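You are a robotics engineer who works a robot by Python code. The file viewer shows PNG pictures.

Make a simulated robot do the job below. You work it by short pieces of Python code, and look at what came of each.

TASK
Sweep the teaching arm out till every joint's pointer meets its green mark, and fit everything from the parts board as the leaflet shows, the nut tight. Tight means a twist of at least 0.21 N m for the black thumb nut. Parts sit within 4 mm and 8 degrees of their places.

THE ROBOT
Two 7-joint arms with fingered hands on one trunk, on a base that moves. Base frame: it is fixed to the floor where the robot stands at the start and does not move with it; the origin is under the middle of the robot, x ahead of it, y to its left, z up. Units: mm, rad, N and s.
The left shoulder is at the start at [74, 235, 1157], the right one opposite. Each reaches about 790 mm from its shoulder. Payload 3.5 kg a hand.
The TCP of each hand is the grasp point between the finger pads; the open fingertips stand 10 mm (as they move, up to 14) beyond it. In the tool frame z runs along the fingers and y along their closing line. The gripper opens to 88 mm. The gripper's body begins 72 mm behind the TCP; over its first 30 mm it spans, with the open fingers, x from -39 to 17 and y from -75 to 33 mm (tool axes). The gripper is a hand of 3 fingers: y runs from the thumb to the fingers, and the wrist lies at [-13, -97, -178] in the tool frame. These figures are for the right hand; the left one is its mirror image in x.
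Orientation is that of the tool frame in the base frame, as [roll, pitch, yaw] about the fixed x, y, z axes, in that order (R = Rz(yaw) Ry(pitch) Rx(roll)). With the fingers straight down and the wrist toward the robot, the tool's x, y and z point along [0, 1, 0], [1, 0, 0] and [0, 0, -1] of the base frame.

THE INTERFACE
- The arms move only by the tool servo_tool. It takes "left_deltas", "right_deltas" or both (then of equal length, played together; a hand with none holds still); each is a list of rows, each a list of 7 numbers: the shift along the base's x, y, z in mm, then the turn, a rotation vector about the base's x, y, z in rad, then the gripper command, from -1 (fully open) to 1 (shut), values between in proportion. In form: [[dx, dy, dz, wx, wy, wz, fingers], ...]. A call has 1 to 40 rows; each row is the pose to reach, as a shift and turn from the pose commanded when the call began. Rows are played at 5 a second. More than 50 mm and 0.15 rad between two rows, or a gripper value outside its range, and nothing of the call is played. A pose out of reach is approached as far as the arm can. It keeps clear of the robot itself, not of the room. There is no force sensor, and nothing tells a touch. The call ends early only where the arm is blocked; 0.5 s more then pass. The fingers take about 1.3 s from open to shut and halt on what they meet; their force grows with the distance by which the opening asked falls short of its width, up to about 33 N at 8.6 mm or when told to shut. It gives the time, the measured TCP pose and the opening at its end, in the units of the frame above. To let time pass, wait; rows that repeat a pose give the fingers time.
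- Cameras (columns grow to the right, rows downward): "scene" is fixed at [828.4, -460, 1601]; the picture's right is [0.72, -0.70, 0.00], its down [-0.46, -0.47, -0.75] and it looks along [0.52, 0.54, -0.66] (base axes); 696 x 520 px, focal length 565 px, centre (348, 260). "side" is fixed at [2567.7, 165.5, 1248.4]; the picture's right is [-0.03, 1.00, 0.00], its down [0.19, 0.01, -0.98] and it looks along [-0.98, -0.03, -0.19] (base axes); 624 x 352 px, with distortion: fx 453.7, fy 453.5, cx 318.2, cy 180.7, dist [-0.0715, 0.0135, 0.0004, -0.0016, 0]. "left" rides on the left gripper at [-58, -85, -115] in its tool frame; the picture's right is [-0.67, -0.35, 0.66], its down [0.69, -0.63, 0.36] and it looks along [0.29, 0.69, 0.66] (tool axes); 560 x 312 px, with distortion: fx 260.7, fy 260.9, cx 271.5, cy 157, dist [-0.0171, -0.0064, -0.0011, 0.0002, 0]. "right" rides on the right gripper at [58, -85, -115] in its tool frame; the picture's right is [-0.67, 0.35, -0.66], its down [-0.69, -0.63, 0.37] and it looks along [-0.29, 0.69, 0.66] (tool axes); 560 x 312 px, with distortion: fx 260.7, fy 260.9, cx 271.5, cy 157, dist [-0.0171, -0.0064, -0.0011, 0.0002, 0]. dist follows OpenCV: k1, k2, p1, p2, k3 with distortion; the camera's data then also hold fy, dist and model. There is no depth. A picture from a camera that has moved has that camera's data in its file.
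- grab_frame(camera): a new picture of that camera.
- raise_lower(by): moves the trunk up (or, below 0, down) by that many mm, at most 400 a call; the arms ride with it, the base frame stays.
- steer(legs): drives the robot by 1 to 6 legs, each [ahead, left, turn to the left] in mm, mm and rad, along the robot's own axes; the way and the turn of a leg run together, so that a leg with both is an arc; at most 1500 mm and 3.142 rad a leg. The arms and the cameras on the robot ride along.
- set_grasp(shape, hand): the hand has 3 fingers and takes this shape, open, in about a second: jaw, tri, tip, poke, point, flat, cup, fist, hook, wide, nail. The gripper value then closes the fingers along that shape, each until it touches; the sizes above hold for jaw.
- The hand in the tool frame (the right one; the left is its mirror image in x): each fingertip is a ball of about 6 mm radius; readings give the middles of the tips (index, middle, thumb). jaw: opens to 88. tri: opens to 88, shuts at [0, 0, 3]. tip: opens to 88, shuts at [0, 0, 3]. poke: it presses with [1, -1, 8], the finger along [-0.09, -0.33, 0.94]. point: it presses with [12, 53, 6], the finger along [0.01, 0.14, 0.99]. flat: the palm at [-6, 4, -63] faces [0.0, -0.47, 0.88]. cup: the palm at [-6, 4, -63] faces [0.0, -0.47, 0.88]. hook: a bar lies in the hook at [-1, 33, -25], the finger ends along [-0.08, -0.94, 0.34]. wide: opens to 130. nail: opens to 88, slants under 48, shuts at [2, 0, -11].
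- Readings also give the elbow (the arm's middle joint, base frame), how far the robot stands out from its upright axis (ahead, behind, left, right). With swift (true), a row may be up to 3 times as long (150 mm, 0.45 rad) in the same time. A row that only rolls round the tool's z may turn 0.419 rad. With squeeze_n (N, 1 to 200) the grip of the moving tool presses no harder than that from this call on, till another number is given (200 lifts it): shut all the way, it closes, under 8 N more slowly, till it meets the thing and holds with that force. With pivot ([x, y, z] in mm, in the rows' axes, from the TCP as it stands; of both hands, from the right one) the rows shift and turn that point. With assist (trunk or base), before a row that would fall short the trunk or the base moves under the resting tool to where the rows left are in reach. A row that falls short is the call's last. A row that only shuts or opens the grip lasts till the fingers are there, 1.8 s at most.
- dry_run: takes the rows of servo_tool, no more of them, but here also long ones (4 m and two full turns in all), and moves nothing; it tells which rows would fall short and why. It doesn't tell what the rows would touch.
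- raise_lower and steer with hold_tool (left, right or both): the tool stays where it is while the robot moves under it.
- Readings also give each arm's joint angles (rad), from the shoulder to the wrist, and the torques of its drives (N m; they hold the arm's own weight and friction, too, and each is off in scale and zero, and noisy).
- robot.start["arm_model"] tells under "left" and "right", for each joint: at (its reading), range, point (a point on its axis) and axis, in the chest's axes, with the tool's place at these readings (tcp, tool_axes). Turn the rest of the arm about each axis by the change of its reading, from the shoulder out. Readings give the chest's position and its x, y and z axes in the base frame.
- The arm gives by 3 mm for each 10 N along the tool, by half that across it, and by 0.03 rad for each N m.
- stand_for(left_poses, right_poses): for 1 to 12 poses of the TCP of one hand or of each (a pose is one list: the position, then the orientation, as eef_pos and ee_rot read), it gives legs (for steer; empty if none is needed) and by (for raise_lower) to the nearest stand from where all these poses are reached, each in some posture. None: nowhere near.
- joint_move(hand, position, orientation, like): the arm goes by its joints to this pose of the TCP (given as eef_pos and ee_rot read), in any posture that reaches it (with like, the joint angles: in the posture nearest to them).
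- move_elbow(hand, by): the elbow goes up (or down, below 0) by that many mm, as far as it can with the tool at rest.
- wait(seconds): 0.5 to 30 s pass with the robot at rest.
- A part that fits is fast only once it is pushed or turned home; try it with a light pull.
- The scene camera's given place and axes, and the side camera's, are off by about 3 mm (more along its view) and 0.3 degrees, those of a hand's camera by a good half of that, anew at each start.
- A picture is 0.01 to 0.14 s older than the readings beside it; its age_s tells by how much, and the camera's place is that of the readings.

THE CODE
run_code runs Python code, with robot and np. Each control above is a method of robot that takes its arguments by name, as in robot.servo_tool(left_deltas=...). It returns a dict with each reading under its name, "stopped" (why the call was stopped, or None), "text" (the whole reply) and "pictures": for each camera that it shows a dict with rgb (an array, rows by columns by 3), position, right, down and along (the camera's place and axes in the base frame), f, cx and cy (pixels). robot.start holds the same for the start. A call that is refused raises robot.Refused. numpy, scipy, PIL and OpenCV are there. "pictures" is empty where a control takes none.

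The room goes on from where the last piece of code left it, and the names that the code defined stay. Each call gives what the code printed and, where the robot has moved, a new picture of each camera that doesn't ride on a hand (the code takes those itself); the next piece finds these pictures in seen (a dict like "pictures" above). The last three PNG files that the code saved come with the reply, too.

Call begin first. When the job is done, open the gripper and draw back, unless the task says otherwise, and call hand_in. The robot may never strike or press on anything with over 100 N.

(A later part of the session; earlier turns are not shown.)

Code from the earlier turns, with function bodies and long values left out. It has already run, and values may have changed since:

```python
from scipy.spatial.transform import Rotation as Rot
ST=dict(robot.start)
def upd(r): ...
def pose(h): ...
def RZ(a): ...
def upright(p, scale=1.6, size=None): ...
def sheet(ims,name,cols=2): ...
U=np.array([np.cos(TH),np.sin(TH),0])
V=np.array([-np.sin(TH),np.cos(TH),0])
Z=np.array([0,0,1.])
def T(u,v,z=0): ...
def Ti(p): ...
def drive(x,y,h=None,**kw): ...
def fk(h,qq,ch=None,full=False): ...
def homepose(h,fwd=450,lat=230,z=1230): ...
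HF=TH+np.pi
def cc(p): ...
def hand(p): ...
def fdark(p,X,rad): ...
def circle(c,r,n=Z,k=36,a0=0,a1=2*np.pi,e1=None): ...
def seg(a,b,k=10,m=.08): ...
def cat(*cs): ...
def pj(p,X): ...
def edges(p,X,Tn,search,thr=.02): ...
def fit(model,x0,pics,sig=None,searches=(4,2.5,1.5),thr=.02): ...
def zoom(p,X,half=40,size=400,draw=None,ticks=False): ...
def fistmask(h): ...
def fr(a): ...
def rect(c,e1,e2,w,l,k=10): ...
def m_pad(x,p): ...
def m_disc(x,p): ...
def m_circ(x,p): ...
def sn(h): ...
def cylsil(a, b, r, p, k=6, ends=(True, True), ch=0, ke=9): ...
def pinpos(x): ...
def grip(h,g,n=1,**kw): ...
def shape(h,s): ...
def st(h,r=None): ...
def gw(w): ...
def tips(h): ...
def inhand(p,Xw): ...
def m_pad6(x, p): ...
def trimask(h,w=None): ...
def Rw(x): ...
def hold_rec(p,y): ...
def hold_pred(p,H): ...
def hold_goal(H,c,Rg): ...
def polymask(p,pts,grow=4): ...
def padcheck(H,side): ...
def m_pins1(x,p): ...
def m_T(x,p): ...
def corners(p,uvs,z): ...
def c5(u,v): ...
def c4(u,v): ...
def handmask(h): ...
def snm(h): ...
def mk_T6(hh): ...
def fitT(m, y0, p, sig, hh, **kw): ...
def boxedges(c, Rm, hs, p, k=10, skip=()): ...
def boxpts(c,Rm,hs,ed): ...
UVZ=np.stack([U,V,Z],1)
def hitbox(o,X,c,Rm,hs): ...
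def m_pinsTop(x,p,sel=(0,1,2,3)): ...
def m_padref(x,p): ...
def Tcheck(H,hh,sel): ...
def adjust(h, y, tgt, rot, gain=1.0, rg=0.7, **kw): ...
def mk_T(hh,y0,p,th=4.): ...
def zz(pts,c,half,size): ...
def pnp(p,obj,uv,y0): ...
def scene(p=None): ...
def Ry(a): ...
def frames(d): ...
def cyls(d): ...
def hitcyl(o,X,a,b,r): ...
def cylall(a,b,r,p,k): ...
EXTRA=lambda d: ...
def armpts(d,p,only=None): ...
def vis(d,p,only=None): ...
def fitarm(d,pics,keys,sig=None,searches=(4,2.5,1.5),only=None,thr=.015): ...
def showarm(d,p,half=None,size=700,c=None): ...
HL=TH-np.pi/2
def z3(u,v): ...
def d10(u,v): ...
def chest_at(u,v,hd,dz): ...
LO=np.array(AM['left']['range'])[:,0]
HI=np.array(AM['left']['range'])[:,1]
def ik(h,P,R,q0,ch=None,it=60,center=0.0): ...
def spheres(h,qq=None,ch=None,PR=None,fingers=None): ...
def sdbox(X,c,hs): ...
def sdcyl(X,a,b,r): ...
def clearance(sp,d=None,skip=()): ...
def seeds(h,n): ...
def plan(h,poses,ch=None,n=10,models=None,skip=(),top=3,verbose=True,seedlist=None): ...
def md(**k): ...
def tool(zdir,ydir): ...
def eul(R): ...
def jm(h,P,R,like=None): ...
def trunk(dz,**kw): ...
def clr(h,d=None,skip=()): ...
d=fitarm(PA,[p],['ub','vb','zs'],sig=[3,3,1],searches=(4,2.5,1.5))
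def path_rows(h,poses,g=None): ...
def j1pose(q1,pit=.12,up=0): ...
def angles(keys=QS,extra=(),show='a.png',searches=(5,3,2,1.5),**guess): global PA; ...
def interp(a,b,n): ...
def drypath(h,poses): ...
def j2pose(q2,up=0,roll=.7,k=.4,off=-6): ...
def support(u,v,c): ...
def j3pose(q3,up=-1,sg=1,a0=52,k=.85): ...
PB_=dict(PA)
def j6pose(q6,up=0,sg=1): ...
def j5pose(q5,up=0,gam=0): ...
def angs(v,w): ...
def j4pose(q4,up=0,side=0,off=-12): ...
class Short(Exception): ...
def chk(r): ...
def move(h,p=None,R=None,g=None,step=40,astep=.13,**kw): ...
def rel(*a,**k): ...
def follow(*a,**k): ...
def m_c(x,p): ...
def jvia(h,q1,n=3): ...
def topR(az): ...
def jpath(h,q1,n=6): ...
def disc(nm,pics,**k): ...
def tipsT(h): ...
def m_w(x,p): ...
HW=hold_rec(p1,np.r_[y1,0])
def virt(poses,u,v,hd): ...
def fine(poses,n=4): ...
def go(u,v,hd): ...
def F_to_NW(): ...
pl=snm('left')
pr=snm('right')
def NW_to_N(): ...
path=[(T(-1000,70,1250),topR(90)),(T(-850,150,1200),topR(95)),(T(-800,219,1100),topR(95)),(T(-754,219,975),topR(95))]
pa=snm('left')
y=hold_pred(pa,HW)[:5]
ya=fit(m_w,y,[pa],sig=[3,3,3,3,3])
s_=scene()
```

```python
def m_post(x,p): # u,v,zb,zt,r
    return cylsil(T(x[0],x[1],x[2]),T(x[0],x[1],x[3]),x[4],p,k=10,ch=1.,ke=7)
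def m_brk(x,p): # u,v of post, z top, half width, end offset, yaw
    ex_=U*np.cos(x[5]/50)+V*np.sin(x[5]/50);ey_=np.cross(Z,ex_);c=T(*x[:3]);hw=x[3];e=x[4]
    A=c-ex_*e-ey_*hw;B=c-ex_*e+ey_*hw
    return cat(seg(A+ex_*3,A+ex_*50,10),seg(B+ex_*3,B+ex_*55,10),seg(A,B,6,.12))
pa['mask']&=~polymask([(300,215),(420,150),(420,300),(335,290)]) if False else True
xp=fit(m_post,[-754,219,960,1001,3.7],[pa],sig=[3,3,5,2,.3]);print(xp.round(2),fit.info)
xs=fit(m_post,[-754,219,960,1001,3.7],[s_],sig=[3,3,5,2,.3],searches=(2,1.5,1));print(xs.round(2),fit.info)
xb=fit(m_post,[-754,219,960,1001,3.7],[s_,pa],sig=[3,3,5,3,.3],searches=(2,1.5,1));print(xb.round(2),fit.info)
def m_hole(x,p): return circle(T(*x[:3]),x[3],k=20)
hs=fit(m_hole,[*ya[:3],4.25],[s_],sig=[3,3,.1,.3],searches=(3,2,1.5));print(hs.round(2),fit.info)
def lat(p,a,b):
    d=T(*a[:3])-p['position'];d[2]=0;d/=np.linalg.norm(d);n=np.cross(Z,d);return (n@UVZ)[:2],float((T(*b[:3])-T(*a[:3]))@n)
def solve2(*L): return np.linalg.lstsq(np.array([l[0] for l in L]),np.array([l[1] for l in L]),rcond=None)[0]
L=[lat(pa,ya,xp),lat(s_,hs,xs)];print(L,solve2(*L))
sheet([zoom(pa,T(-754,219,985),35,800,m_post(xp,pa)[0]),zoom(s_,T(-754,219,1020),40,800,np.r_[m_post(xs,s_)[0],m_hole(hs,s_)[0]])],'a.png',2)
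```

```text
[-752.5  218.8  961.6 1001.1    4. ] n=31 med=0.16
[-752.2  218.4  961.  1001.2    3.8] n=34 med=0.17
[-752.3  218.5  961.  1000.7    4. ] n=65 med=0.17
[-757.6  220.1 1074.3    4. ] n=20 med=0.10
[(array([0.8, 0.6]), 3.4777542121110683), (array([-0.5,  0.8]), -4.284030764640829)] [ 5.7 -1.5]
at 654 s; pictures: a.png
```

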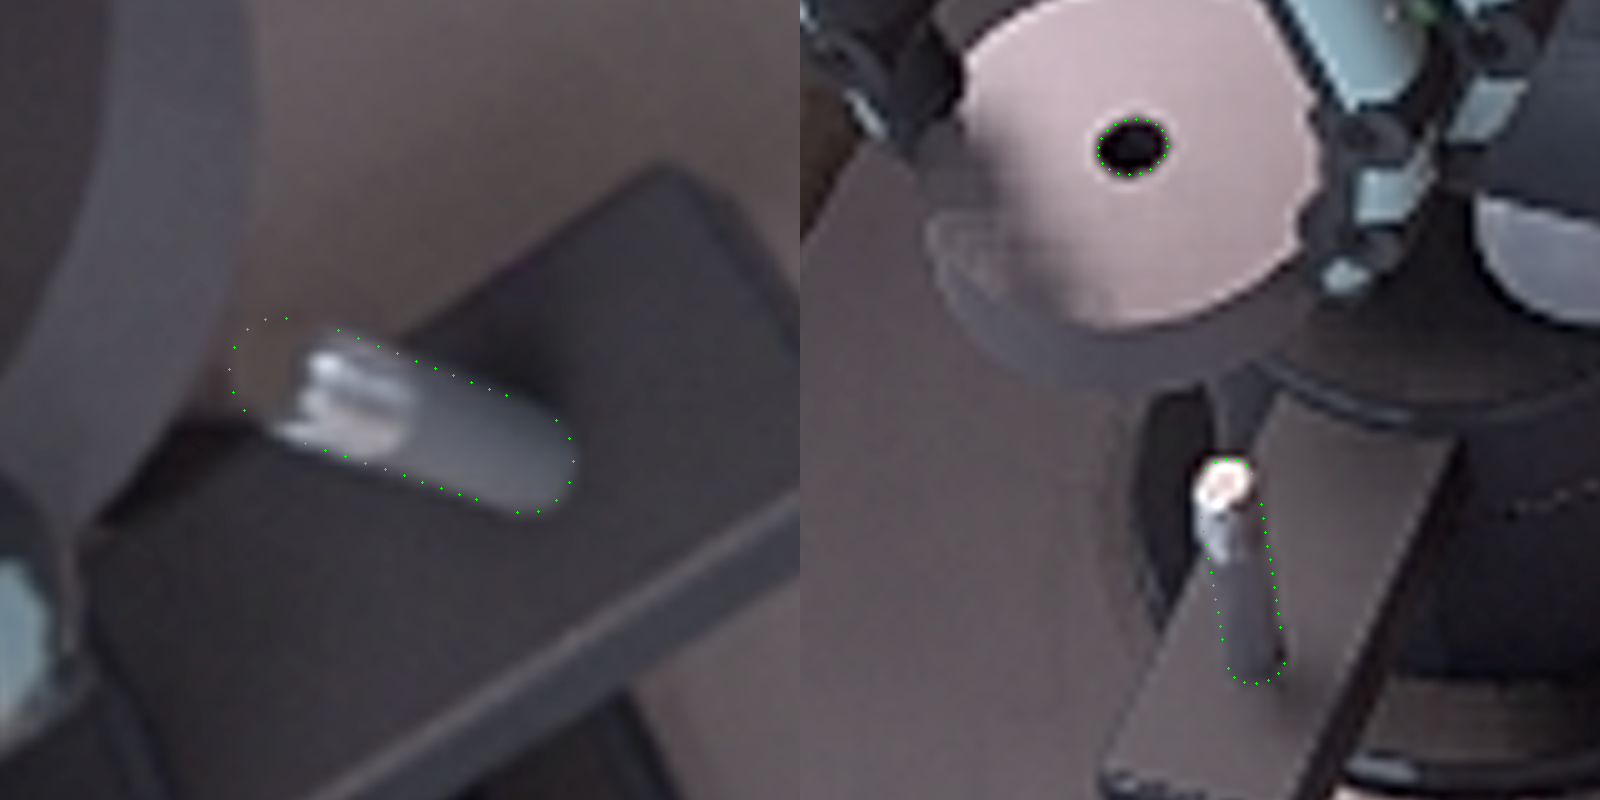

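```python
POST=xb.copy()
bk=fit(m_brk,[xp[0],xp[1],xp[2],12,28,0],[pa],sig=[.01,.01,.01,3,5,1],searches=(6,3,2,1.5));print(bk.round(2),fit.info)
bk=fit(m_brk,bk,[pa],sig=[.01,2,.01,3,5,1],searches=(2,1.5));print(bk.round(2),fit.info)
BKoff=bk[:2]-xp[:2]
def wmeas(H,show=True,zt=None):
    p=snm('left');y=hold_pred(p,H)[:5];y=fit(m_w,y,[p],sig=[2,2,2,2,2]);i1=fit.info
    b=fit(m_brk,bk,[p],sig=[2,2,.01,.01,.01,.3],searches=(3,2,1.5));i2=fit.info
    pp=np.r_[b[:2]-BKoff,y[2]]
    s=scene();h_=fit(m_hole,[*y[:3],4.1],[s],sig=[3,3,.1,.3],searches=(3,2,1.5))
    tilt=np.array([-y[4],y[3]])/50*14.3  # bottom-centre offset from the top centre
    yb=y.copy();yb[:2]+=tilt;hb=h_.copy();hb[:2]+=tilt
    L=[lat(p,yb,pp),lat(s,hb,xs)];d=solve2(*L)
    print('w',y.round(2).tolist(),i1,'| post',pp[:2].round(2).tolist(),i2,'| scene hole',h_.round(2).tolist(),fit.info,'| lat',round(L[0][1],2),round(L[1][1],2),'-> d',d.round(2).tolist(),'handonly',(pp[:2]-yb[:2]).round(2).tolist())
    if show: sheet([zoom(p,T(*y[:2],y[2]-18),75,800,np.r_[m_w(y,p)[0],m_brk(b,p)[0]]),zoom(s,T(*y[:2],y[2]-15),40,800,m_hole(h_,s)[0])],'a.png',2)
    return y,d,p
HW=hold_rec(pa,np.r_[ya,0])
adjust('left',np.r_[ya,0],[ya[0]+5.7,ya[1]-1.5,1040],[0,0,0],rg=.6,step=10)
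y,d,p=wmeas(HW,False)
adjust('left',np.r_[y,0],[y[0]+d[0],y[1]+d[1],1019],[0,0,0],rg=.5,step=7)
y,d,p=wmeas(HW)
```

```text
[-752.5  218.7  961.6   12.3   24.5    0.5] n=26 med=0.17
[-752.5  218.3  961.6   12.7   24.4    0.5] n=26 med=0.10
left T [-756.8  220.1 1071.5] rpy [3.139, 0.0, 0.579] w 37.2 stop None
!! left hand out of reach, approached as far as the arm can: row 1 (row 1: joint 2, 3 at its end (1 is at the shoulder); short by 10.0 mm and 0.0 rad)
Traceback (most recent call last):
  File "code131", line 18, in <module>
    adjust('left',np.r_[ya,0],[ya[0]+5.7,ya[1]-1.5,1040],[0,0,0],rg=.6,step=10)
    ~~~~~~^^^^^^^^^^^^^^^^^^^^^^^^^^^^^^^^^^^^^^^^^^^^^^^^^^^^^^^^^^^^^^^^^^^^^
  File "code49", line 5, in adjust
    lever=Ti(pose(h)[0])-y[:3];return rel(h,d+np.cross(w,lever),w,**kw)
                                      ~~~^^^^^^^^^^^^^^^^^^^^^^^^^^^^^^
  File "code88", line 12, in rel
    def rel(*a,**k): return chk(_rel(*a,**k))
                            ~~~^^^^^^^^^^^^^^
  File "code88", line 5, in chk
    if bad or r['stopped']: raise Short(str(r['stopped'])+' '+' '.join(bad))
                            ^^^^^^^^^^^^^^^^^^^^^^^^^^^^^^^^^^^^^^^^^^^^^^^^
Short: None left hand out of reach, approached as far as the arm can: row 1 (row 1: joint 2, 3 at its end (1 is at the shoulder); short by 10.0 mm and 0.0 rad)
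at 655 s; pictures: scene, side
```

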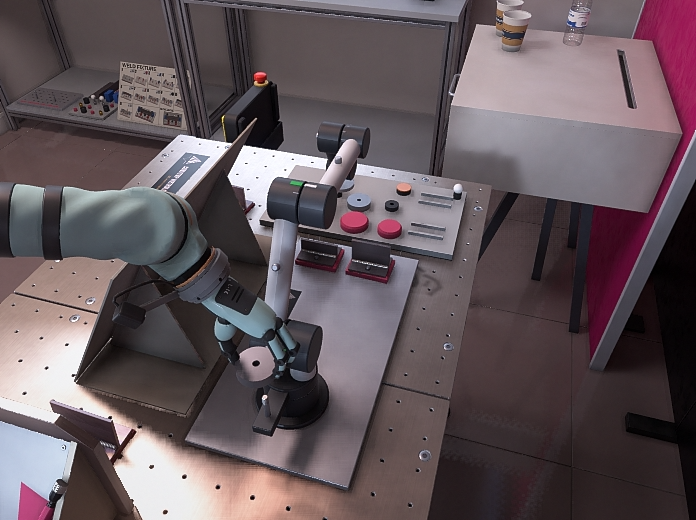

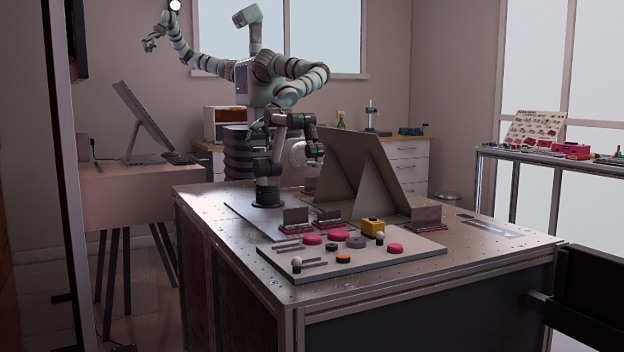

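```python
print(ST['left_joint angles'],Ti(ST['left_elbow']))
def selfmotion(h,P,R,q,ch=None,n=25,step=.12,verbose=True):
    out=[]
    for sg in (1,-1):
        qq=np.array(q,float);prev=None
        for k in range(n):
            P0,R0,pts,ax=fk(h,qq,ch,True)
            J=np.array([np.r_[np.cross(a,P0-c)/300,a] for c,a in zip(pts,ax)]).T
            nv=np.linalg.svd(J)[2][-1]
            if prev is None: nv=nv*np.sign(nv[np.argmax(abs(nv))])*sg
            elif nv@prev<0: nv=-nv
            prev=nv;qn,e=ik(h,P,R,qq+nv*step,ch,it=15,center=0)
            if e>.01 or abs(qn-qq).max()<.02: break
            qq=qn;out.append((sg*(k+1),qq.copy()))
    out.sort(key=lambda t:t[0])
    if verbose:
        for k,qq in out[::3]: print(k,qq.round(2).tolist(),'mg %.2f'%np.minimum(qq-LO,HI-qq).min(),Ti(fk(h,qq,ch,True)[2][3]).round(),clearance(spheres(h,qq,ch),PB_))
    return out
P,R=pose('left');o=selfmotion('left',P,R,ST['left_joint angles'],n=40)
```

```text
[2.258, 2.555, -2.555, 1.466, 2.101, -0.883, -0.499] [-927.5  531.7 1333.4]
at 655 s; pictures: none, as the robot has not moved
```

```python
def selfmotion(h,q,ch=None,n=25,step=.15,every=3):
    P,R=fk(h,q,ch);out=[(0,np.array(q,float))]
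    def JJ(qq):
        p_,R_,pts,ax=fk(h,qq,ch,True);return np.r_[np.cross(ax,p_-pts).T/200,ax.T],np.r_[(P-p_)/200,Rot.from_matrix(R@R_.T).as_rotvec()]
    for sg in (1,-1):
        qq=np.array(q,float);prev=None
        for k in range(n):
            J,e=JJ(qq);nv=np.linalg.svd(J)[2][-1]
            if prev is None: nv=nv*np.sign(nv[np.argmax(abs(nv))])*sg
            elif nv@prev<0: nv=-nv
            prev=nv;qq=qq+nv*step
            for i in range(3): J,e=JJ(qq);qq=qq+np.linalg.pinv(J)@e
            out.append((sg*(k+1),qq.copy()))
    out.sort(key=lambda t:t[0])
    for k,qq in out:
        if k%every==0: print(k,qq.round(2).tolist(),'mg %.2f'%np.minimum(qq-LO,HI-qq).min(),Ti(fk(h,qq,ch,True)[2][3]).round(),clearance(spheres(h,qq,ch),PB_))
    return out
o=selfmotion('left',ST['left_joint angles'],n=36)
```

```text
-36 [4.62, 2.74, -0.71, 1.45, -0.69, -1.61, -1.72] mg -1.65 [-982.  234. 1394.] (78, 'm1', 'body')
-33 [4.46, 2.87, -0.81, 1.44, -0.42, -1.82, -1.55] mg -1.49 [-997.  220. 1354.] (78, 'm1', 'body')
-30 [4.31, 2.97, -0.93, 1.44, -0.13, -2.01, -1.35] mg -1.34 [-1010.   218.  1313.] (78, 'm1', 'body')
-27 [4.15, 3.05, -1.05, 1.43, 0.16, -2.16, -1.13] mg -1.19 [-1019.   226.  1274.] (78, 'm1', 'body')
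-24 [3.99, 3.12, -1.18, 1.43, 0.46, -2.29, -0.91] mg -1.03 [-1026.   243.  1237.] (78, 'm1', 'body')
-21 [3.82, 3.17, -1.33, 1.42, 0.76, -2.36, -0.68] mg -0.85 [-1028.   270.  1204.] (78, 'm1', 'body')
-18 [3.61, 3.2, -1.51, 1.42, 1.05, -2.36, -0.48] mg -0.65 [-1027.   311.  1174.] (40, 'ped', 'arm')
-15 [3.37, 3.19, -1.73, 1.42, 1.29, -2.23, -0.34] mg -0.62 [-1018.   365.  1157.] (13, 'ped', 'arm')
-12 [3.12, 3.13, -1.94, 1.43, 1.47, -2.0, -0.28] mg -0.56 [-1003.   424.  1160.] (16, 'ped', 'arm')
-9 [2.89, 3.02, -2.14, 1.43, 1.62, -1.72, -0.27] mg -0.46 [-983.  476. 1183.] (39, 'ped', 'arm')
-6 [2.67, 2.89, -2.31, 1.44, 1.75, -1.43, -0.3] mg -0.32 [-961.  515. 1224.] (75, 'leaflet', 'arm')
-3 [2.46, 2.72, -2.45, 1.45, 1.91, -1.14, -0.37] mg -0.16 [-940.  535. 1276.] (78, 'm1', 'body')
0 [2.26, 2.56, -2.56, 1.47, 2.1, -0.88, -0.5] mg 0.01 [-924.  536. 1330.] (78, 'm1', 'body')
3 [2.07, 2.4, -2.61, 1.48, 2.35, -0.68, -0.69] mg -0.04 [-913.  523. 1374.] (78, 'm1', 'body')
6 [1.89, 2.28, -2.61, 1.49, 2.65, -0.56, -0.91] mg -0.04 [-907.  504. 1406.] (78, 'm1', 'body')
9 [1.7, 2.2, -2.55, 1.5, 2.95, -0.5, -1.15] mg -0.09 [-905.  486. 1427.] (78, 'm1', 'body')
12 [1.47, 2.13, -2.42, 1.51, 3.23, -0.48, -1.37] mg -0.37 [-904.  470. 1442.] (78, 'm1', 'body')
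15 [1.19, 2.09, -2.22, 1.53, 3.47, -0.49, -1.53] mg -0.61 [-904.  456. 1452.] (78, 'm1', 'body')
18 [0.88, 2.06, -1.98, 1.54, 3.65, -0.5, -1.65] mg -0.79 [-904.  445. 1459.] (78, 'm1', 'body')
21 [0.57, 2.05, -1.71, 1.55, 3.8, -0.52, -1.73] mg -0.94 [-905.  436. 1463.] (78, 'm1', 'body')
24 [0.24, 2.05, -1.43, 1.55, 3.93, -0.55, -1.8] mg -1.07 [-906.  427. 1467.] (78, 'm1', 'body')
27 [-0.08, 2.06, -1.16, 1.54, 4.06, -0.58, -1.86] mg -1.20 [-908.  417. 1470.] (78, 'm1', 'body')
30 [-0.4, 2.09, -0.9, 1.53, 4.21, -0.63, -1.92] mg -1.35 [-911.  403. 1473.] (78, 'm1', 'body')
33 [-0.72, 2.15, -0.68, 1.51, 4.4, -0.72, -1.98] mg -1.54 [-916.  383. 1476.] (78, 'm1', 'body')
36 [-1.01, 2.25, -0.55, 1.49, 4.65, -0.86, -2.02] mg -1.79 [-926.  350. 1475.] (78, 'm1', 'body')
at 655 s; pictures: none, as the robot has not moved
```

```python
ch=None
ps=fine([(T(-860,170,1220),topR(95)),(T(-790,219,1120),topR(95)),(T(-752,219,1060),topR(95)),(T(-752,219,972),topR(95))],3)
res=plan('left',ps,None,n=30,models=[PB_]*len(ps),skip=['post'],top=8)
for az in (110,120):
    ps2=fine([(T(-860,170,1220),topR(az)),(T(-790,219,1120),topR(az)),(T(-752,219,1060),topR(az)),(T(-752,219,972),topR(az))],3)
    print(az);plan('left',ps2,None,n=20,models=[PB_]*len(ps),skip=['post'],top=4)
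    print(drypath('left',[(T(-860,170,1220),topR(95)),(T(-900,170,1220),topR(170))]+ps2[::3])[:150])
```

```text
margin 0.45 (17, 'sh', 'body') [-0.45, 1.1, 0.95, 1.96, -2.36, 1.81, 2.55] -> [-0.4, 0.83, 0.66, 1.32, -2.16, 1.24, 2.03] elbowT [-911.  507. 1249.]
  margin 0.33 (17, 'sh', 'body') [1.56, 0.51, 1.82, 2.0, -0.12, -2.45, -1.06] -> [0.84, 0.65, 2.22, 1.33, 0.21, -2.03, -1.27] elbowT [-1103.   122.  1390.]
  margin 0.33 (17, 'sh', 'body') [1.61, 0.53, 1.84, 2.0, 1.16, 2.36, 0.22] -> [0.85, 0.65, 2.23, 1.33, 1.99, 2.02, 0.52] elbowT [-1104.   123.  1405.]
  margin 0.16 (17, 'sh', 'body') [1.44, 2.4, -1.75, 2.0, -1.45, 0.79, 2.8] -> [0.71, 1.75, -2.05, 1.34, 0.84, 0.6, 0.72] elbowT [-932.  537. 1461.]
  margin 0.11 (17, 'sh', 'body') [0.43, 2.46, -1.18, 1.99, -0.29, 0.39, 2.13] -> [0.6, 1.76, -1.91, 1.34, 0.8, 0.57, 0.75] elbowT [-973.  471. 1563.]
  margin 0.08 (17, 'sh', 'body') [2.71, 1.08, 2.19, 1.96, -1.64, -0.77, -1.95] -> [2.88, 2.17, 2.34, 1.17, -2.71, -0.48, -1.71] elbowT [-1029.   323.  1620.]
  margin 0.08 (17, 'sh', 'body') [2.48, 0.95, 2.18, 1.97, 1.2, 1.05, 0.64] -> [0.89, 0.69, 2.28, 1.33, 1.95, 1.98, 0.49] elbowT [-1054.   267.  1606.]
  margin 0.04 (17, 'sh', 'body') [0.17, 2.53, -1.06, 1.98, -2.67, -0.41, -1.27] -> [0.09, 1.76, -1.3, 1.34, -2.27, -0.49, -1.98] elbowT [-991.  440. 1584.]
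110
  margin 0.36 (15, 'sh', 'knuckle') [1.6, 0.44, 1.82, 2.09, 1.35, 2.18, 0.57] -> [0.87, 0.57, 2.21, 1.46, 2.15, 1.87, 0.79] elbowT [-1127.   116.  1394.]
  margin 0.31 (15, 'sh', 'knuckle') [1.69, 0.47, 1.87, 2.09, -0.39, -2.05, -1.17] -> [0.9, 0.59, 2.24, 1.46, 0.15, -1.85, -1.2] elbowT [-1127.   119.  1421.]
  margin 0.23 (12, 'ped', 'arm') [-0.39, 1.05, 0.93, 2.05, -2.62, 1.93, 2.77] -> [-0.4, 0.74, 0.7, 1.45, -2.4, 1.19, 2.4] elbowT [-916.  498. 1234.]
  margin 0.15 (15, 'sh', 'knuckle') [2.3, 0.77, 2.14, 2.07, 1.44, 1.15, 0.73] -> [0.94, 0.62, 2.29, 1.46, 2.08, 1.81, 0.74] elbowT [-1093.   213.  1585.]
left hand would fall short: row 6 (row 6: joint 3, 5 at its end (1 is at the shoulder); short by 82.0 mm and 0.0 rad; another posture of the arm reach
120
  margin 0.37 (10, 'sh', 'knuckle') [1.59, 0.38, 1.8, 2.14, -0.31, -2.05, -0.96] -> [0.87, 0.49, 2.16, 1.53, 0.21, -1.77, -1.03] elbowT [-1144.   112.  1387.]
  margin 0.37 (10, 'sh', 'knuckle') [1.42, 0.35, 1.7, 2.15, 1.41, 2.29, 0.77] -> [0.87, 0.49, 2.16, 1.53, 2.26, 1.77, 1.02] elbowT [-1137.   115.  1336.]
  margin 0.37 (10, 'sh', 'knuckle') [1.34, 0.34, 1.64, 2.15, 0.1, -2.43, -0.54] -> [0.72, 0.4, 1.99, 1.54, 0.4, -1.83, -0.82] elbowT [-1132.   120.  1310.]
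  margin 0.34 (10, 'sh', 'knuckle') [1.79, 0.44, 1.92, 2.14, 1.5, 1.77, 0.83] -> [0.92, 0.53, 2.23, 1.53, 2.21, 1.73, 0.96] elbowT [-1144.   122.  1449.]
every row is in reach
at 655 s; pictures: scene, side
```

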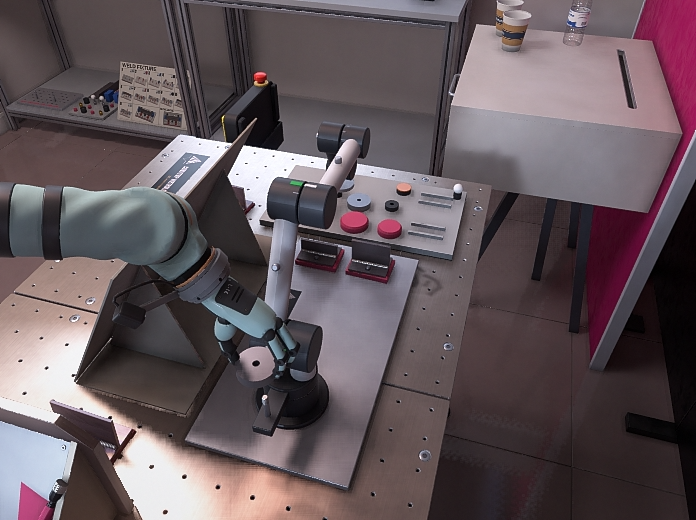

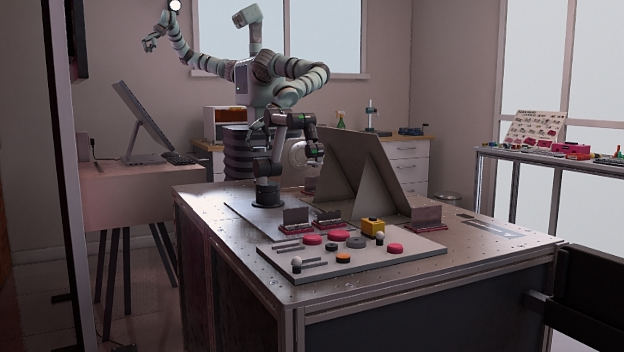

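```python
move('left',T(-790,200,1150),topR(100));move('left',T(-950,120,1250),topR(110))
qg=np.array([0.84,0.65,2.22,1.33,0.21,-2.03,-1.27])
x_,y_,hd=ST['robot x, y, heading'];
CARRY=lambda: (homepose('left',fwd=420,lat=400,z=1080)[0],RZ(ST['robot x, y, heading'][2]-HL)@topR(130))
Pc,Rc=CARRY();print(Ti(Pc))
ps=fine([(T(-752,219,972),topR(95)),(T(-790,219,1120),topR(100)),(T(-880,150,1220),topR(115)),(Pc,Rc)],4)
r_=plan('left',ps,None,models=[PB_]*len(ps),skip=['post'],seedlist=[qg]);qc=r_[0][3]
move('left',Pc,Rc);print(ST['left_joint angles'])
go(-1560,490,HL)
jpath('left',qc,8)
```

```text
t=655.9 stopped=None | left [1022.9, -119.8, 1147.9] [-3.139, 0.002, 0.675] w=37.2
t=657.6 stopped=None | left [917.9, -265.3, 1250.4] [-3.138, -0.006, 0.842] w=37.2
[-1032.     16.   1287.3]
  margin 0.10 (17, 'sh', 'body') [0.71, 0.58, 2.07, 1.31, 0.45, -2.09, -1.08] -> [1.59, -0.3, 1.41, 2.1, -0.61, -1.86, -0.13] elbowT [-1024.   242.  1178.]
t=659.6 stopped=None | left [898.6, -394.6, 1285.9] [3.137, 0.002, 1.178] w=37.2
[1.433, 1.731, -1.22, 2.121, 1.792, -1.763, 1.99]
base [208.6, -232.2, -1.064] T [-1559.4   487.1     0. ] None t 661.9
  tcp [-1154.    73.  1288.] elb [-1041.   391.  1457.] (280, 'ped', 'arm')
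  tcp [-1253.     1.  1419.] elb [-1065.   323.  1452.] (281, 'ped', 'arm')
  tcp [-1335.     4.  1567.] elb [-1103.   264.  1444.] (283, 'ped', 'arm')
  tcp [-1349.    59.  1697.] elb [-1151.   218.  1434.] (287, 'ped', 'arm')
  tcp [-1282.   114.  1766.] elb [-1207.   184.  1420.] (295, 'ped', 'arm')
  tcp [-1176.   124.  1745.] elb [-1268.   163.  1404.] (303, 'ped', 'arm')
  tcp [-1097.    89.  1632.] elb [-1334.   157.  1385.] (306, 'ped', 'arm')
  tcp [-1092.    53.  1461.] elb [-1400.   166.  1364.] (306, 'ped', 'arm')
  tcp [-1156.    67.  1285.] elb [-1465.   193.  1340.] (307, 'ped', 'arm')
at 662 s; pictures: scene, side
```

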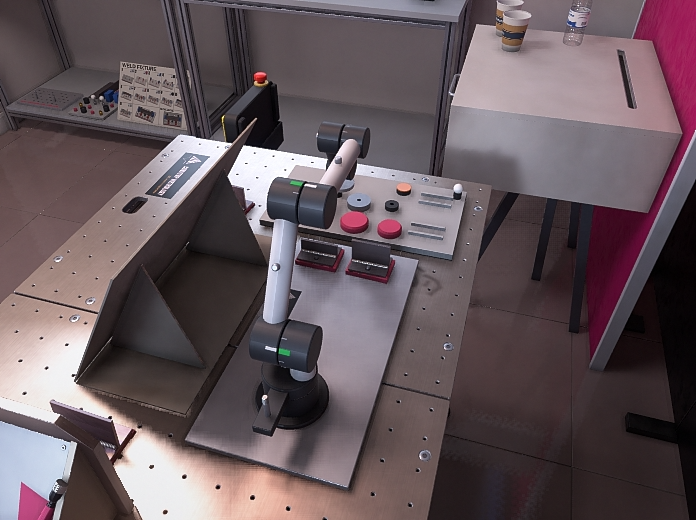

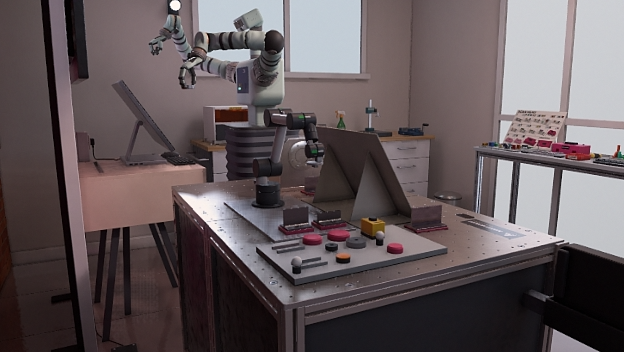

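```python
o=selfmotion('left',ST['left_joint angles'],n=48,every=4)
```

```text
-48 [2.64, 0.31, -3.63, 2.09, 4.51, -0.32, -0.73] mg -1.65 [-1386.   302.  1636.] (323, 'ped', 'arm')
-44 [2.7, 0.44, -3.54, 2.09, 4.06, -0.16, -0.43] mg -1.20 [-1353.   319.  1652.] (323, 'ped', 'arm')
-40 [2.72, 0.49, -3.5, 2.08, 3.62, -0.12, -0.04] mg -0.94 [-1338.   326.  1656.] (323, 'ped', 'arm')
-36 [2.74, 0.53, -3.48, 2.08, 3.18, -0.11, 0.37] mg -0.92 [-1328.   330.  1659.] (323, 'ped', 'arm')
-32 [2.75, 0.57, -3.46, 2.08, 2.75, -0.12, 0.78] mg -0.89 [-1318.   335.  1661.] (324, 'ped', 'arm')
-28 [2.76, 0.62, -3.43, 2.08, 2.33, -0.16, 1.2] mg -0.86 [-1303.   341.  1663.] (324, 'ped', 'arm')
-24 [2.8, 0.76, -3.35, 2.08, 1.94, -0.31, 1.59] mg -0.79 [-1266.   355.  1664.] (324, 'ped', 'arm')
-20 [2.84, 1.06, -3.18, 2.08, 1.76, -0.68, 1.8] mg -0.61 [-1187.   381.  1643.] (324, 'ped', 'arm')
-16 [2.8, 1.4, -2.93, 2.08, 1.71, -1.09, 1.89] mg -0.36 [-1112.   398.  1589.] (324, 'ped', 'arm')
-12 [2.56, 1.62, -2.55, 2.09, 1.72, -1.4, 1.94] mg 0.02 [-1071.   400.  1533.] (318, 'ped', 'arm')
-8 [2.21, 1.71, -2.11, 2.11, 1.74, -1.57, 1.96] mg 0.40 [-1055.   398.  1500.] (305, 'ped', 'arm')
-4 [1.82, 1.74, -1.66, 2.12, 1.77, -1.67, 1.98] mg 0.39 [-1047.   394.  1478.] (293, 'ped', 'arm')
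0 [1.43, 1.73, -1.22, 2.12, 1.8, -1.77, 2.0] mg 0.40 [-1041.   391.  1457.] (280, 'ped', 'arm')
4 [1.06, 1.67, -0.78, 2.1, 1.83, -1.91, 2.03] mg 0.41 [-1036.   384.  1430.] (262, 'ped', 'arm')
8 [0.76, 1.52, -0.37, 2.09, 1.88, -2.16, 2.09] mg 0.43 [-1033.   369.  1381.] (231, 'ped', 'arm')
12 [0.65, 1.28, -0.11, 2.08, 1.99, -2.58, 2.25] mg 0.28 [-1046.   342.  1317.] (173, 'ped', 'arm')
16 [0.64, 1.13, -0.0, 2.08, 2.24, -3.0, 2.52] mg -0.14 [-1063.   324.  1282.] (141, 'ped', 'arm')
20 [0.64, 1.14, -0.01, 2.08, 2.59, -3.34, 2.86] mg -0.48 [-1062.   326.  1285.] (143, 'ped', 'arm')
24 [0.64, 1.24, -0.08, 2.08, 2.95, -3.64, 3.21] mg -0.77 [-1050.   338.  1309.] (165, 'ped', 'arm')
28 [0.68, 1.4, -0.22, 2.08, 3.3, -3.93, 3.54] mg -1.06 [-1037.   356.  1348.] (204, 'ped', 'arm')
32 [0.83, 1.58, -0.48, 2.09, 3.6, -4.21, 3.8] mg -1.35 [-1033.   374.  1397.] (242, 'ped', 'arm')
36 [1.13, 1.69, -0.86, 2.11, 3.77, -4.41, 3.97] mg -1.55 [-1037.   386.  1436.] (266, 'ped', 'arm')
40 [1.5, 1.73, -1.3, 2.12, 3.85, -4.53, 4.05] mg -1.67 [-1042.   391.  1461.] (283, 'ped', 'arm')
44 [1.89, 1.74, -1.74, 2.12, 3.91, -4.63, 4.12] mg -1.77 [-1048.   395.  1481.] (295, 'ped', 'arm')
48 [2.27, 1.7, -2.18, 2.11, 3.97, -4.74, 4.19] mg -1.88 [-1057.   398.  1504.] (308, 'ped', 'arm')
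at 662 s; pictures: none, as the robot has not moved
```

```python
q=np.array(ST['left_joint angles'])
for (u_,v_,dh) in [(-1490,470,25),(-1500,480,35),(-1470,460,15)]:
    hd=HL+np.radians(dh);ch=chest_at(u_,v_,hd,200)
    Pc=T(u_,v_,0)+RZ(hd)@np.array([420,400,1287]);Rc=topR(130+dh)
    for az in (95,):
        path=[(Pc,Rc),(T(-880,150,1220),topR(120)),(T(-790,219,1120),topR(az)),(T(-752,219,1040),topR(az)),(T(-752,219,970),topR(az))]
        print(u_,v_,dh,Ti(Pc).round(),drypath('left',virt(path,u_,v_,hd))[:150])
        ps=fine(path);plan('left',ps,ch,models=[PB_]*len(ps),skip=['post'],seedlist=[q])
```

```text
-1490 470 25 [-950.  258. 1287.] left hand would fall short: row 5 (row 5: the arm is stretched; short by 23.0 mm and 0.0 rad; the last pose is in reach with the trunk moved by -150.0
  margin 0.27 (16, 'sh', 'body') [1.45, 1.88, -1.06, 2.24, 1.88, -1.8, 2.02] -> [0.69, 1.06, -0.49, 0.69, 2.09, -1.03, -0.74] elbowT [-973.  592. 1453.]
-1500 480 35 [-931.  365. 1287.] left hand would fall short: row 4, 5 (row 4: the arm is stretched; short by 55.0 mm and 0.0 rad; the last pose is in reach with the trunk moved by -15
  none
-1470 460 15 [-975.  158. 1287.] every row is in reach
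  margin 0.02 (16, 'sh', 'body') [1.45, 1.88, -1.06, 2.24, 1.88, -1.8, 2.02] -> [0.16, 1.3, -0.28, 1.04, 2.21, -0.84, -0.7] elbowT [-940.  490. 1453.]
at 662 s; pictures: scene, side
```

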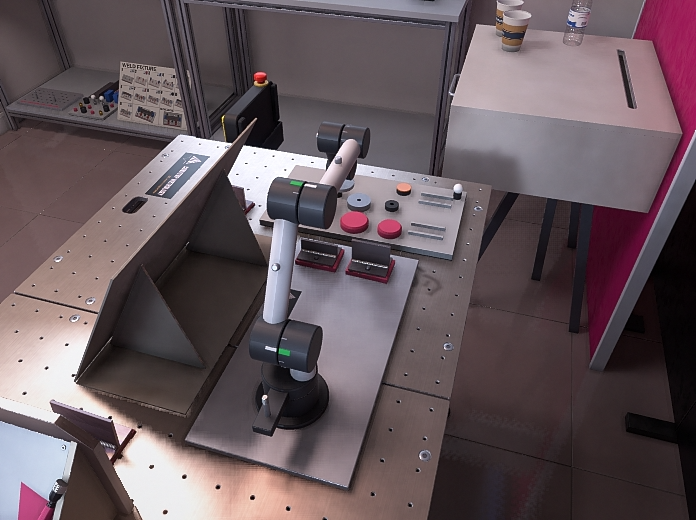

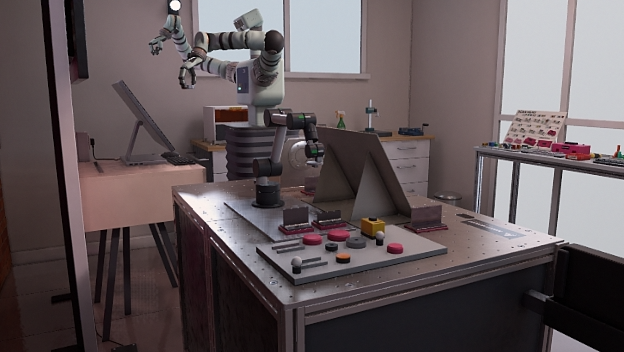

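```python
r=upd(robot.move_elbow(hand='left',by=-80.));print(ST['left_joint angles'],Ti(ST['left_elbow']))
q=np.array(ST['left_joint angles'])
for (u_,v_,dh,dz) in [(-1430,440,0,200),(-1455,450,10,200),(-1470,460,15,200),(-1470,440,15,120),(-1490,450,25,120)]:
    hd=HL+np.radians(dh);ch=chest_at(u_,v_,hd,dz)
    Pc=T(u_,v_,0)+RZ(hd)@np.array([420,400,1087+dz]);Rc=topR(130+dh)
    path=[(Pc,Rc),(T(-850,150,1180),topR(120)),(T(-780,219,1090),topR(100)),(T(-752,219,1040),topR(100)),(T(-752,219,970),topR(100))]
    print(u_,v_,dh,dz,drypath('left',[(P+Z*(200-dz),R) for P,R in virt(path,u_,v_,hd)])[:150])
    ps=fine(path);plan('left',ps,ch,models=[PB_]*len(ps),skip=['post'],seedlist=[q])
```

```text
[0.761, 1.504, -0.342, 2.08, 1.901, -2.206, 2.105] [-1037.6   367.9  1374.3]
-1430 440 0 200 every row is in reach
  none
-1455 450 10 200 every row is in reach
  margin 0.32 (-8, 'ped', 'arm') [0.69, 1.76, -0.21, 2.2, 1.94, -1.99, 2.08] -> [0.03, 0.75, 0.72, 1.25, 1.48, -1.45, -0.37] elbowT [-915.  424. 1416.]
-1470 460 15 200 every row is in reach
  margin 0.32 (16, 'sh', 'body') [0.69, 1.76, -0.21, 2.2, 1.94, -1.99, 2.08] -> [0.16, 0.89, 0.42, 1.1, 1.57, -1.28, -0.41] elbowT [-929.  481. 1416.]
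-1470 440 15 120 every row is in reach
  margin 0.32 (-54, 'ped', 'arm') [0.69, 1.76, -0.21, 2.2, 1.94, -1.99, 2.08] -> [0.12, 0.91, 0.64, 1.31, 1.6, -1.59, -0.19] elbowT [-929.  461. 1336.]
-1490 450 25 120 every row is in reach
  margin 0.32 (-17, 'ped', 'arm') [0.69, 1.76, -0.21, 2.2, 1.94, -1.99, 2.08] -> [0.49, 1.0, 0.16, 1.05, 1.65, -1.41, -0.28] elbowT [-961.  565. 1336.]
at 663 s; pictures: scene, side
```

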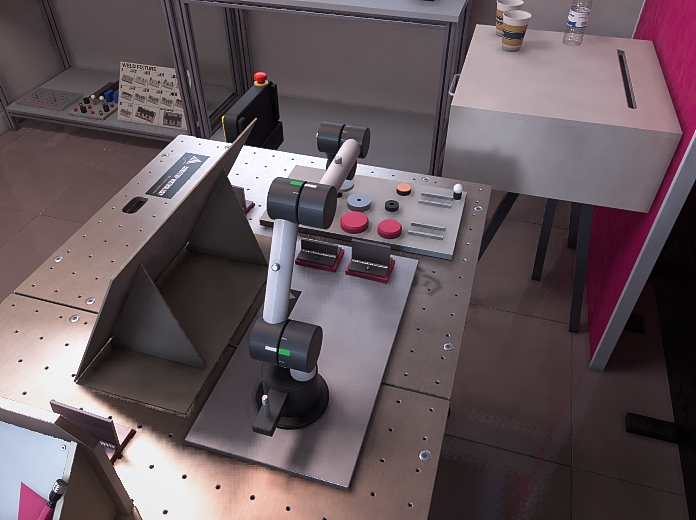

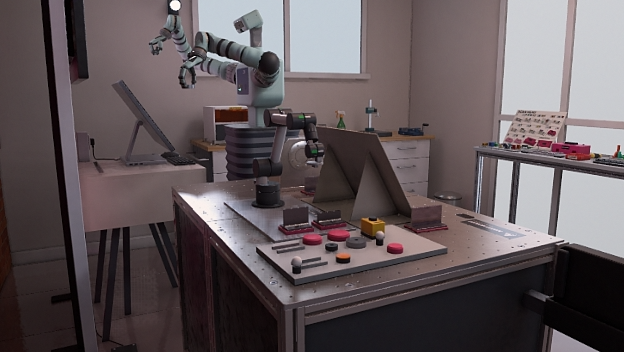

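```python
HN=HL+np.radians(15)
go(-1560,490,HN);go(-1478,460,HN)
def safe(h,poses,n=3,minc=35,skip=(),step=30,d=None):
    cur=pose(h)
    for tg in poses:
        for P,R in interp(cur,tg,n):
            move(h,P,R,step=step,quiet=True);c=clr(h,d or PB_,skip)
            q=np.array(ST[h+'_joint angles'])
            print('  ',Ti(pose(h)[0]).round().tolist(),c,'elb',Ti(ST[h+'_elbow']).round().tolist(),'mg %.2f'%np.minimum(q-LO,HI-q).min())
            if c[0]<minc: raise Short('clearance')
        cur=tg
    print(ST[h+'_joint angles'])
safe('left',[(T(-850,150,1190),topR(120)),(T(-780,219,1100),topR(100))])
safe('left',[(T(-752,219,1060),topR(100))],n=1)
print(drypath('left',[(T(-752,219,968),topR(100))]))
```

```text
base [200.9, -231.4, -0.82] T [-1565.8   491.5     0. ] None t 665.2
base [291.9, -211.0, -0.813] T [-1476.    466.1     0. ] None t 667.2
   [-934.0, 156.0, 1255.0] (195, 'ped', 'arm') elb [-935.0, 499.0, 1340.0] mg 0.54
   [-892.0, 153.0, 1222.0] (150, 'ped', 'arm') elb [-938.0, 511.0, 1297.0] mg 0.66
   [-850.0, 152.0, 1190.0] (126, 'ped', 'arm') elb [-945.0, 505.0, 1269.0] mg 0.84
   [-827.0, 172.0, 1160.0] (104, 'ped', 'arm') elb [-954.0, 522.0, 1248.0] mg 0.92
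   [-803.0, 196.0, 1130.0] (89, 'ped', 'arm') elb [-959.0, 535.0, 1234.0] mg 1.03
   [-780.0, 218.0, 1101.0] (78, 'ped', 'arm') elb [-968.0, 537.0, 1224.0] mg 1.17
[0.099, 1.091, 0.325, 1.34, 1.677, -1.463, -0.016]
   [-752.0, 219.0, 1059.0] (68, 'ped', 'arm') elb [-971.0, 508.0, 1216.0] mg 1.09
[0.188, 1.035, 0.298, 1.121, 1.648, -1.41, -0.223]
every row is in reach
at 674 s; pictures: scene, side
```

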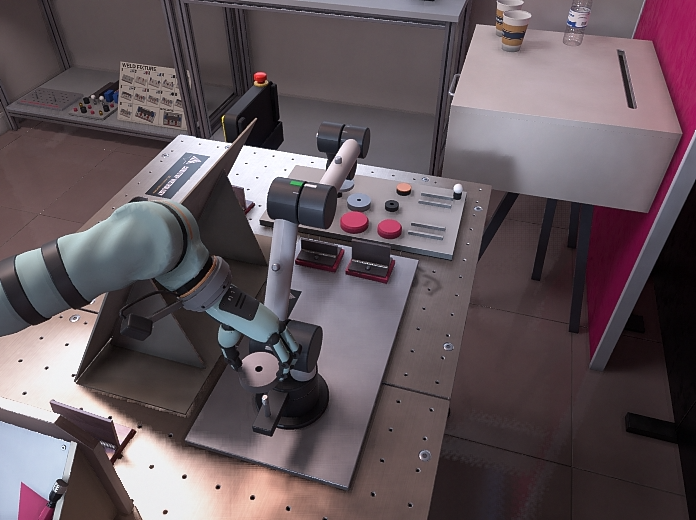

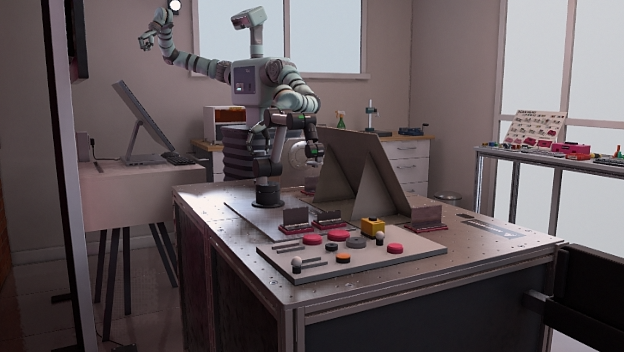

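```python
r=upd(robot.move_elbow(hand='left',by=90.));print(ST['left_joint angles'],Ti(ST['left_elbow']),clr('left',PB_))
print(drypath('left',[(T(-752,219,968),topR(100))]))
y,d,p=wmeas(HW,False);HW=hold_rec(p,np.r_[y,0])
adjust('left',np.r_[y,0],[y[0]+d[0],y[1]+d[1],1038],[0,0,0],rg=.6,step=10)
y,d,p=wmeas(HW,False)
adjust('left',np.r_[y,0],[y[0]+d[0],y[1]+d[1],1019],[0,0,0],rg=.5,step=7)
y,d,p=wmeas(HW);print(clr('left',PB_))
```

```text
[0.185, 1.386, -0.29, 1.124, 2.065, -0.962, -0.346] [-942.7  534.1 1293.7] (71, 'sh', 'knuckle')
every row is in reach
w [-757.84, 218.38, 1062.35, 0.13, -2.31] n=32 med=0.25 | post [-754.27, 218.77] n=25 med=0.08 | scene hole [-755.64, 218.73, 1062.35, 4.17] n=20 med=0.09 | lat 2.36 -1.8 -> d [3.32, -0.07] handonly [2.92, 0.35]
left T [-750.3  219.  1036. ] rpy [-3.132, 0.026, 0.664] w 36.8 stop None
w [-753.43, 218.55, 1038.2, 0.79, -0.35] n=36 med=0.15 | post [-752.84, 218.4] n=21 med=0.10 | scene hole [-752.73, 219.09, 1038.2, 4.04] n=20 med=0.07 | lat 0.1 -1.04 -> d [0.79, -0.73] handonly [0.48, -0.38]
left T [-750.   217.3 1017.5] rpy [3.142, 0.035, 0.662] w 36.8 stop None
w [-753.33, 217.19, 1019.4, 0.49, 0.1] n=41 med=0.19 | post [-753.98, 218.03] n=15 med=0.09 | scene hole [-751.78, 218.04, 1019.41, 4.08] n=20 med=0.14 | lat -0.01 0.36 -> d [-0.25, 0.27] handonly [-0.63, 0.7]
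(35, 'sh', 'knuckle')
at 677 s; pictures: scene, side, a.png
```

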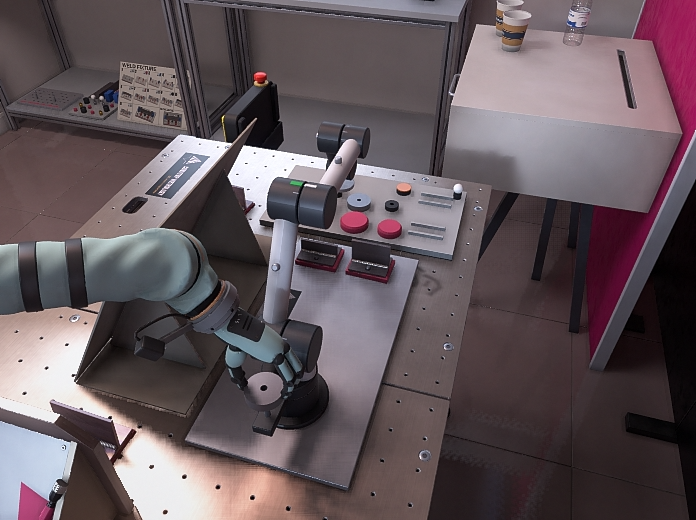

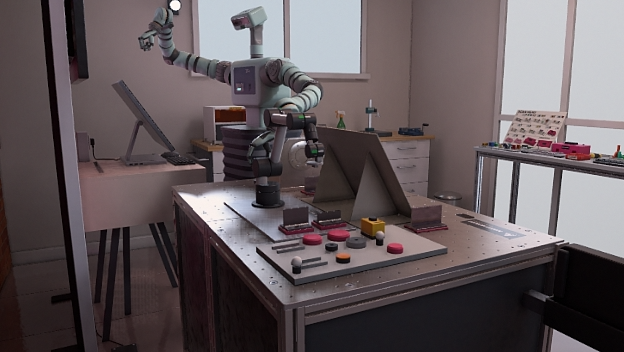

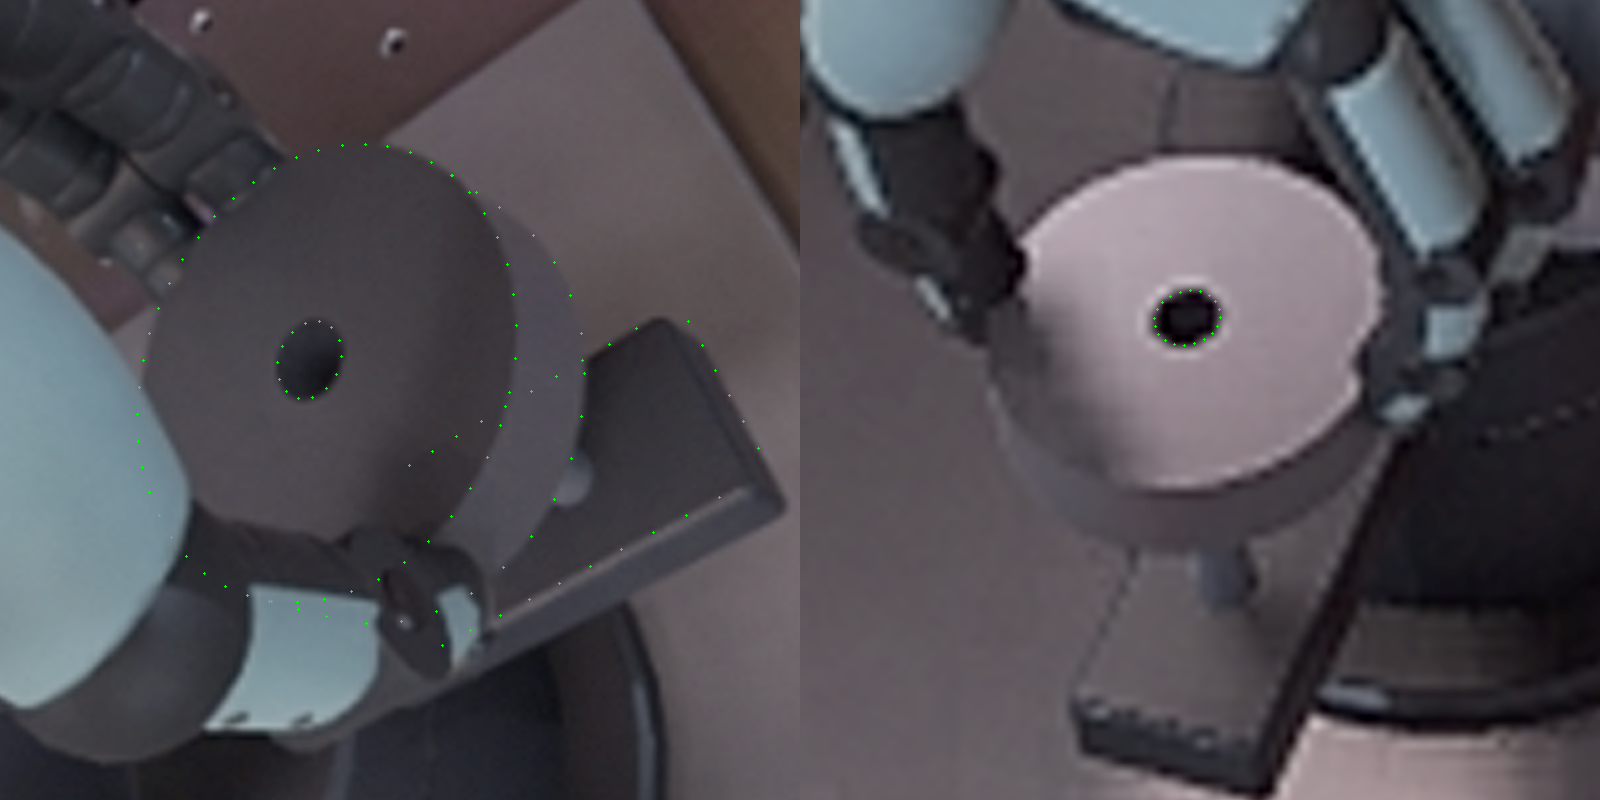

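```python
HW=hold_rec(p,np.r_[y,0]);tq0=np.array(ST['left_joint torques'])
def inhand(p,y,H):
    e=y-hold_pred(p,H)[:len(y)];print('   in-hand shift',e.round(2).tolist());return e
rel('left',(d[0],d[1],-2),step=1.2)
rel('left',(0,0,-5.5),step=1.2)
y,d,p=wmeas(HW);inhand(p,y,HW);print((np.array(ST['left_joint torques'])-tq0).round(1))
```

```text
left T [-749.9  218.5 1014. ] rpy [3.142, 0.035, 0.662] w 36.7 stop None
left T [-750.   218.4 1008.8] rpy [3.142, 0.035, 0.662] w 36.6 stop None
w [-753.16, 218.2, 1010.76, 0.64, -0.19] n=41 med=0.16 | post [-753.47, 218.62] n=14 med=0.16 | scene hole [-752.25, 218.72, 1010.76, 3.98] n=20 med=0.05 | lat -0.11 -0.46 -> d [0.21, -0.41] handonly [-0.36, 0.24]
   in-hand shift [-0.17, -0.32, -0.24, 0.15, -0.29]
[ 0.6 -1.2 -0.2 -0.4  0.1 -0.2 -0.1]
at 679 s; pictures: scene, side, a.png
```

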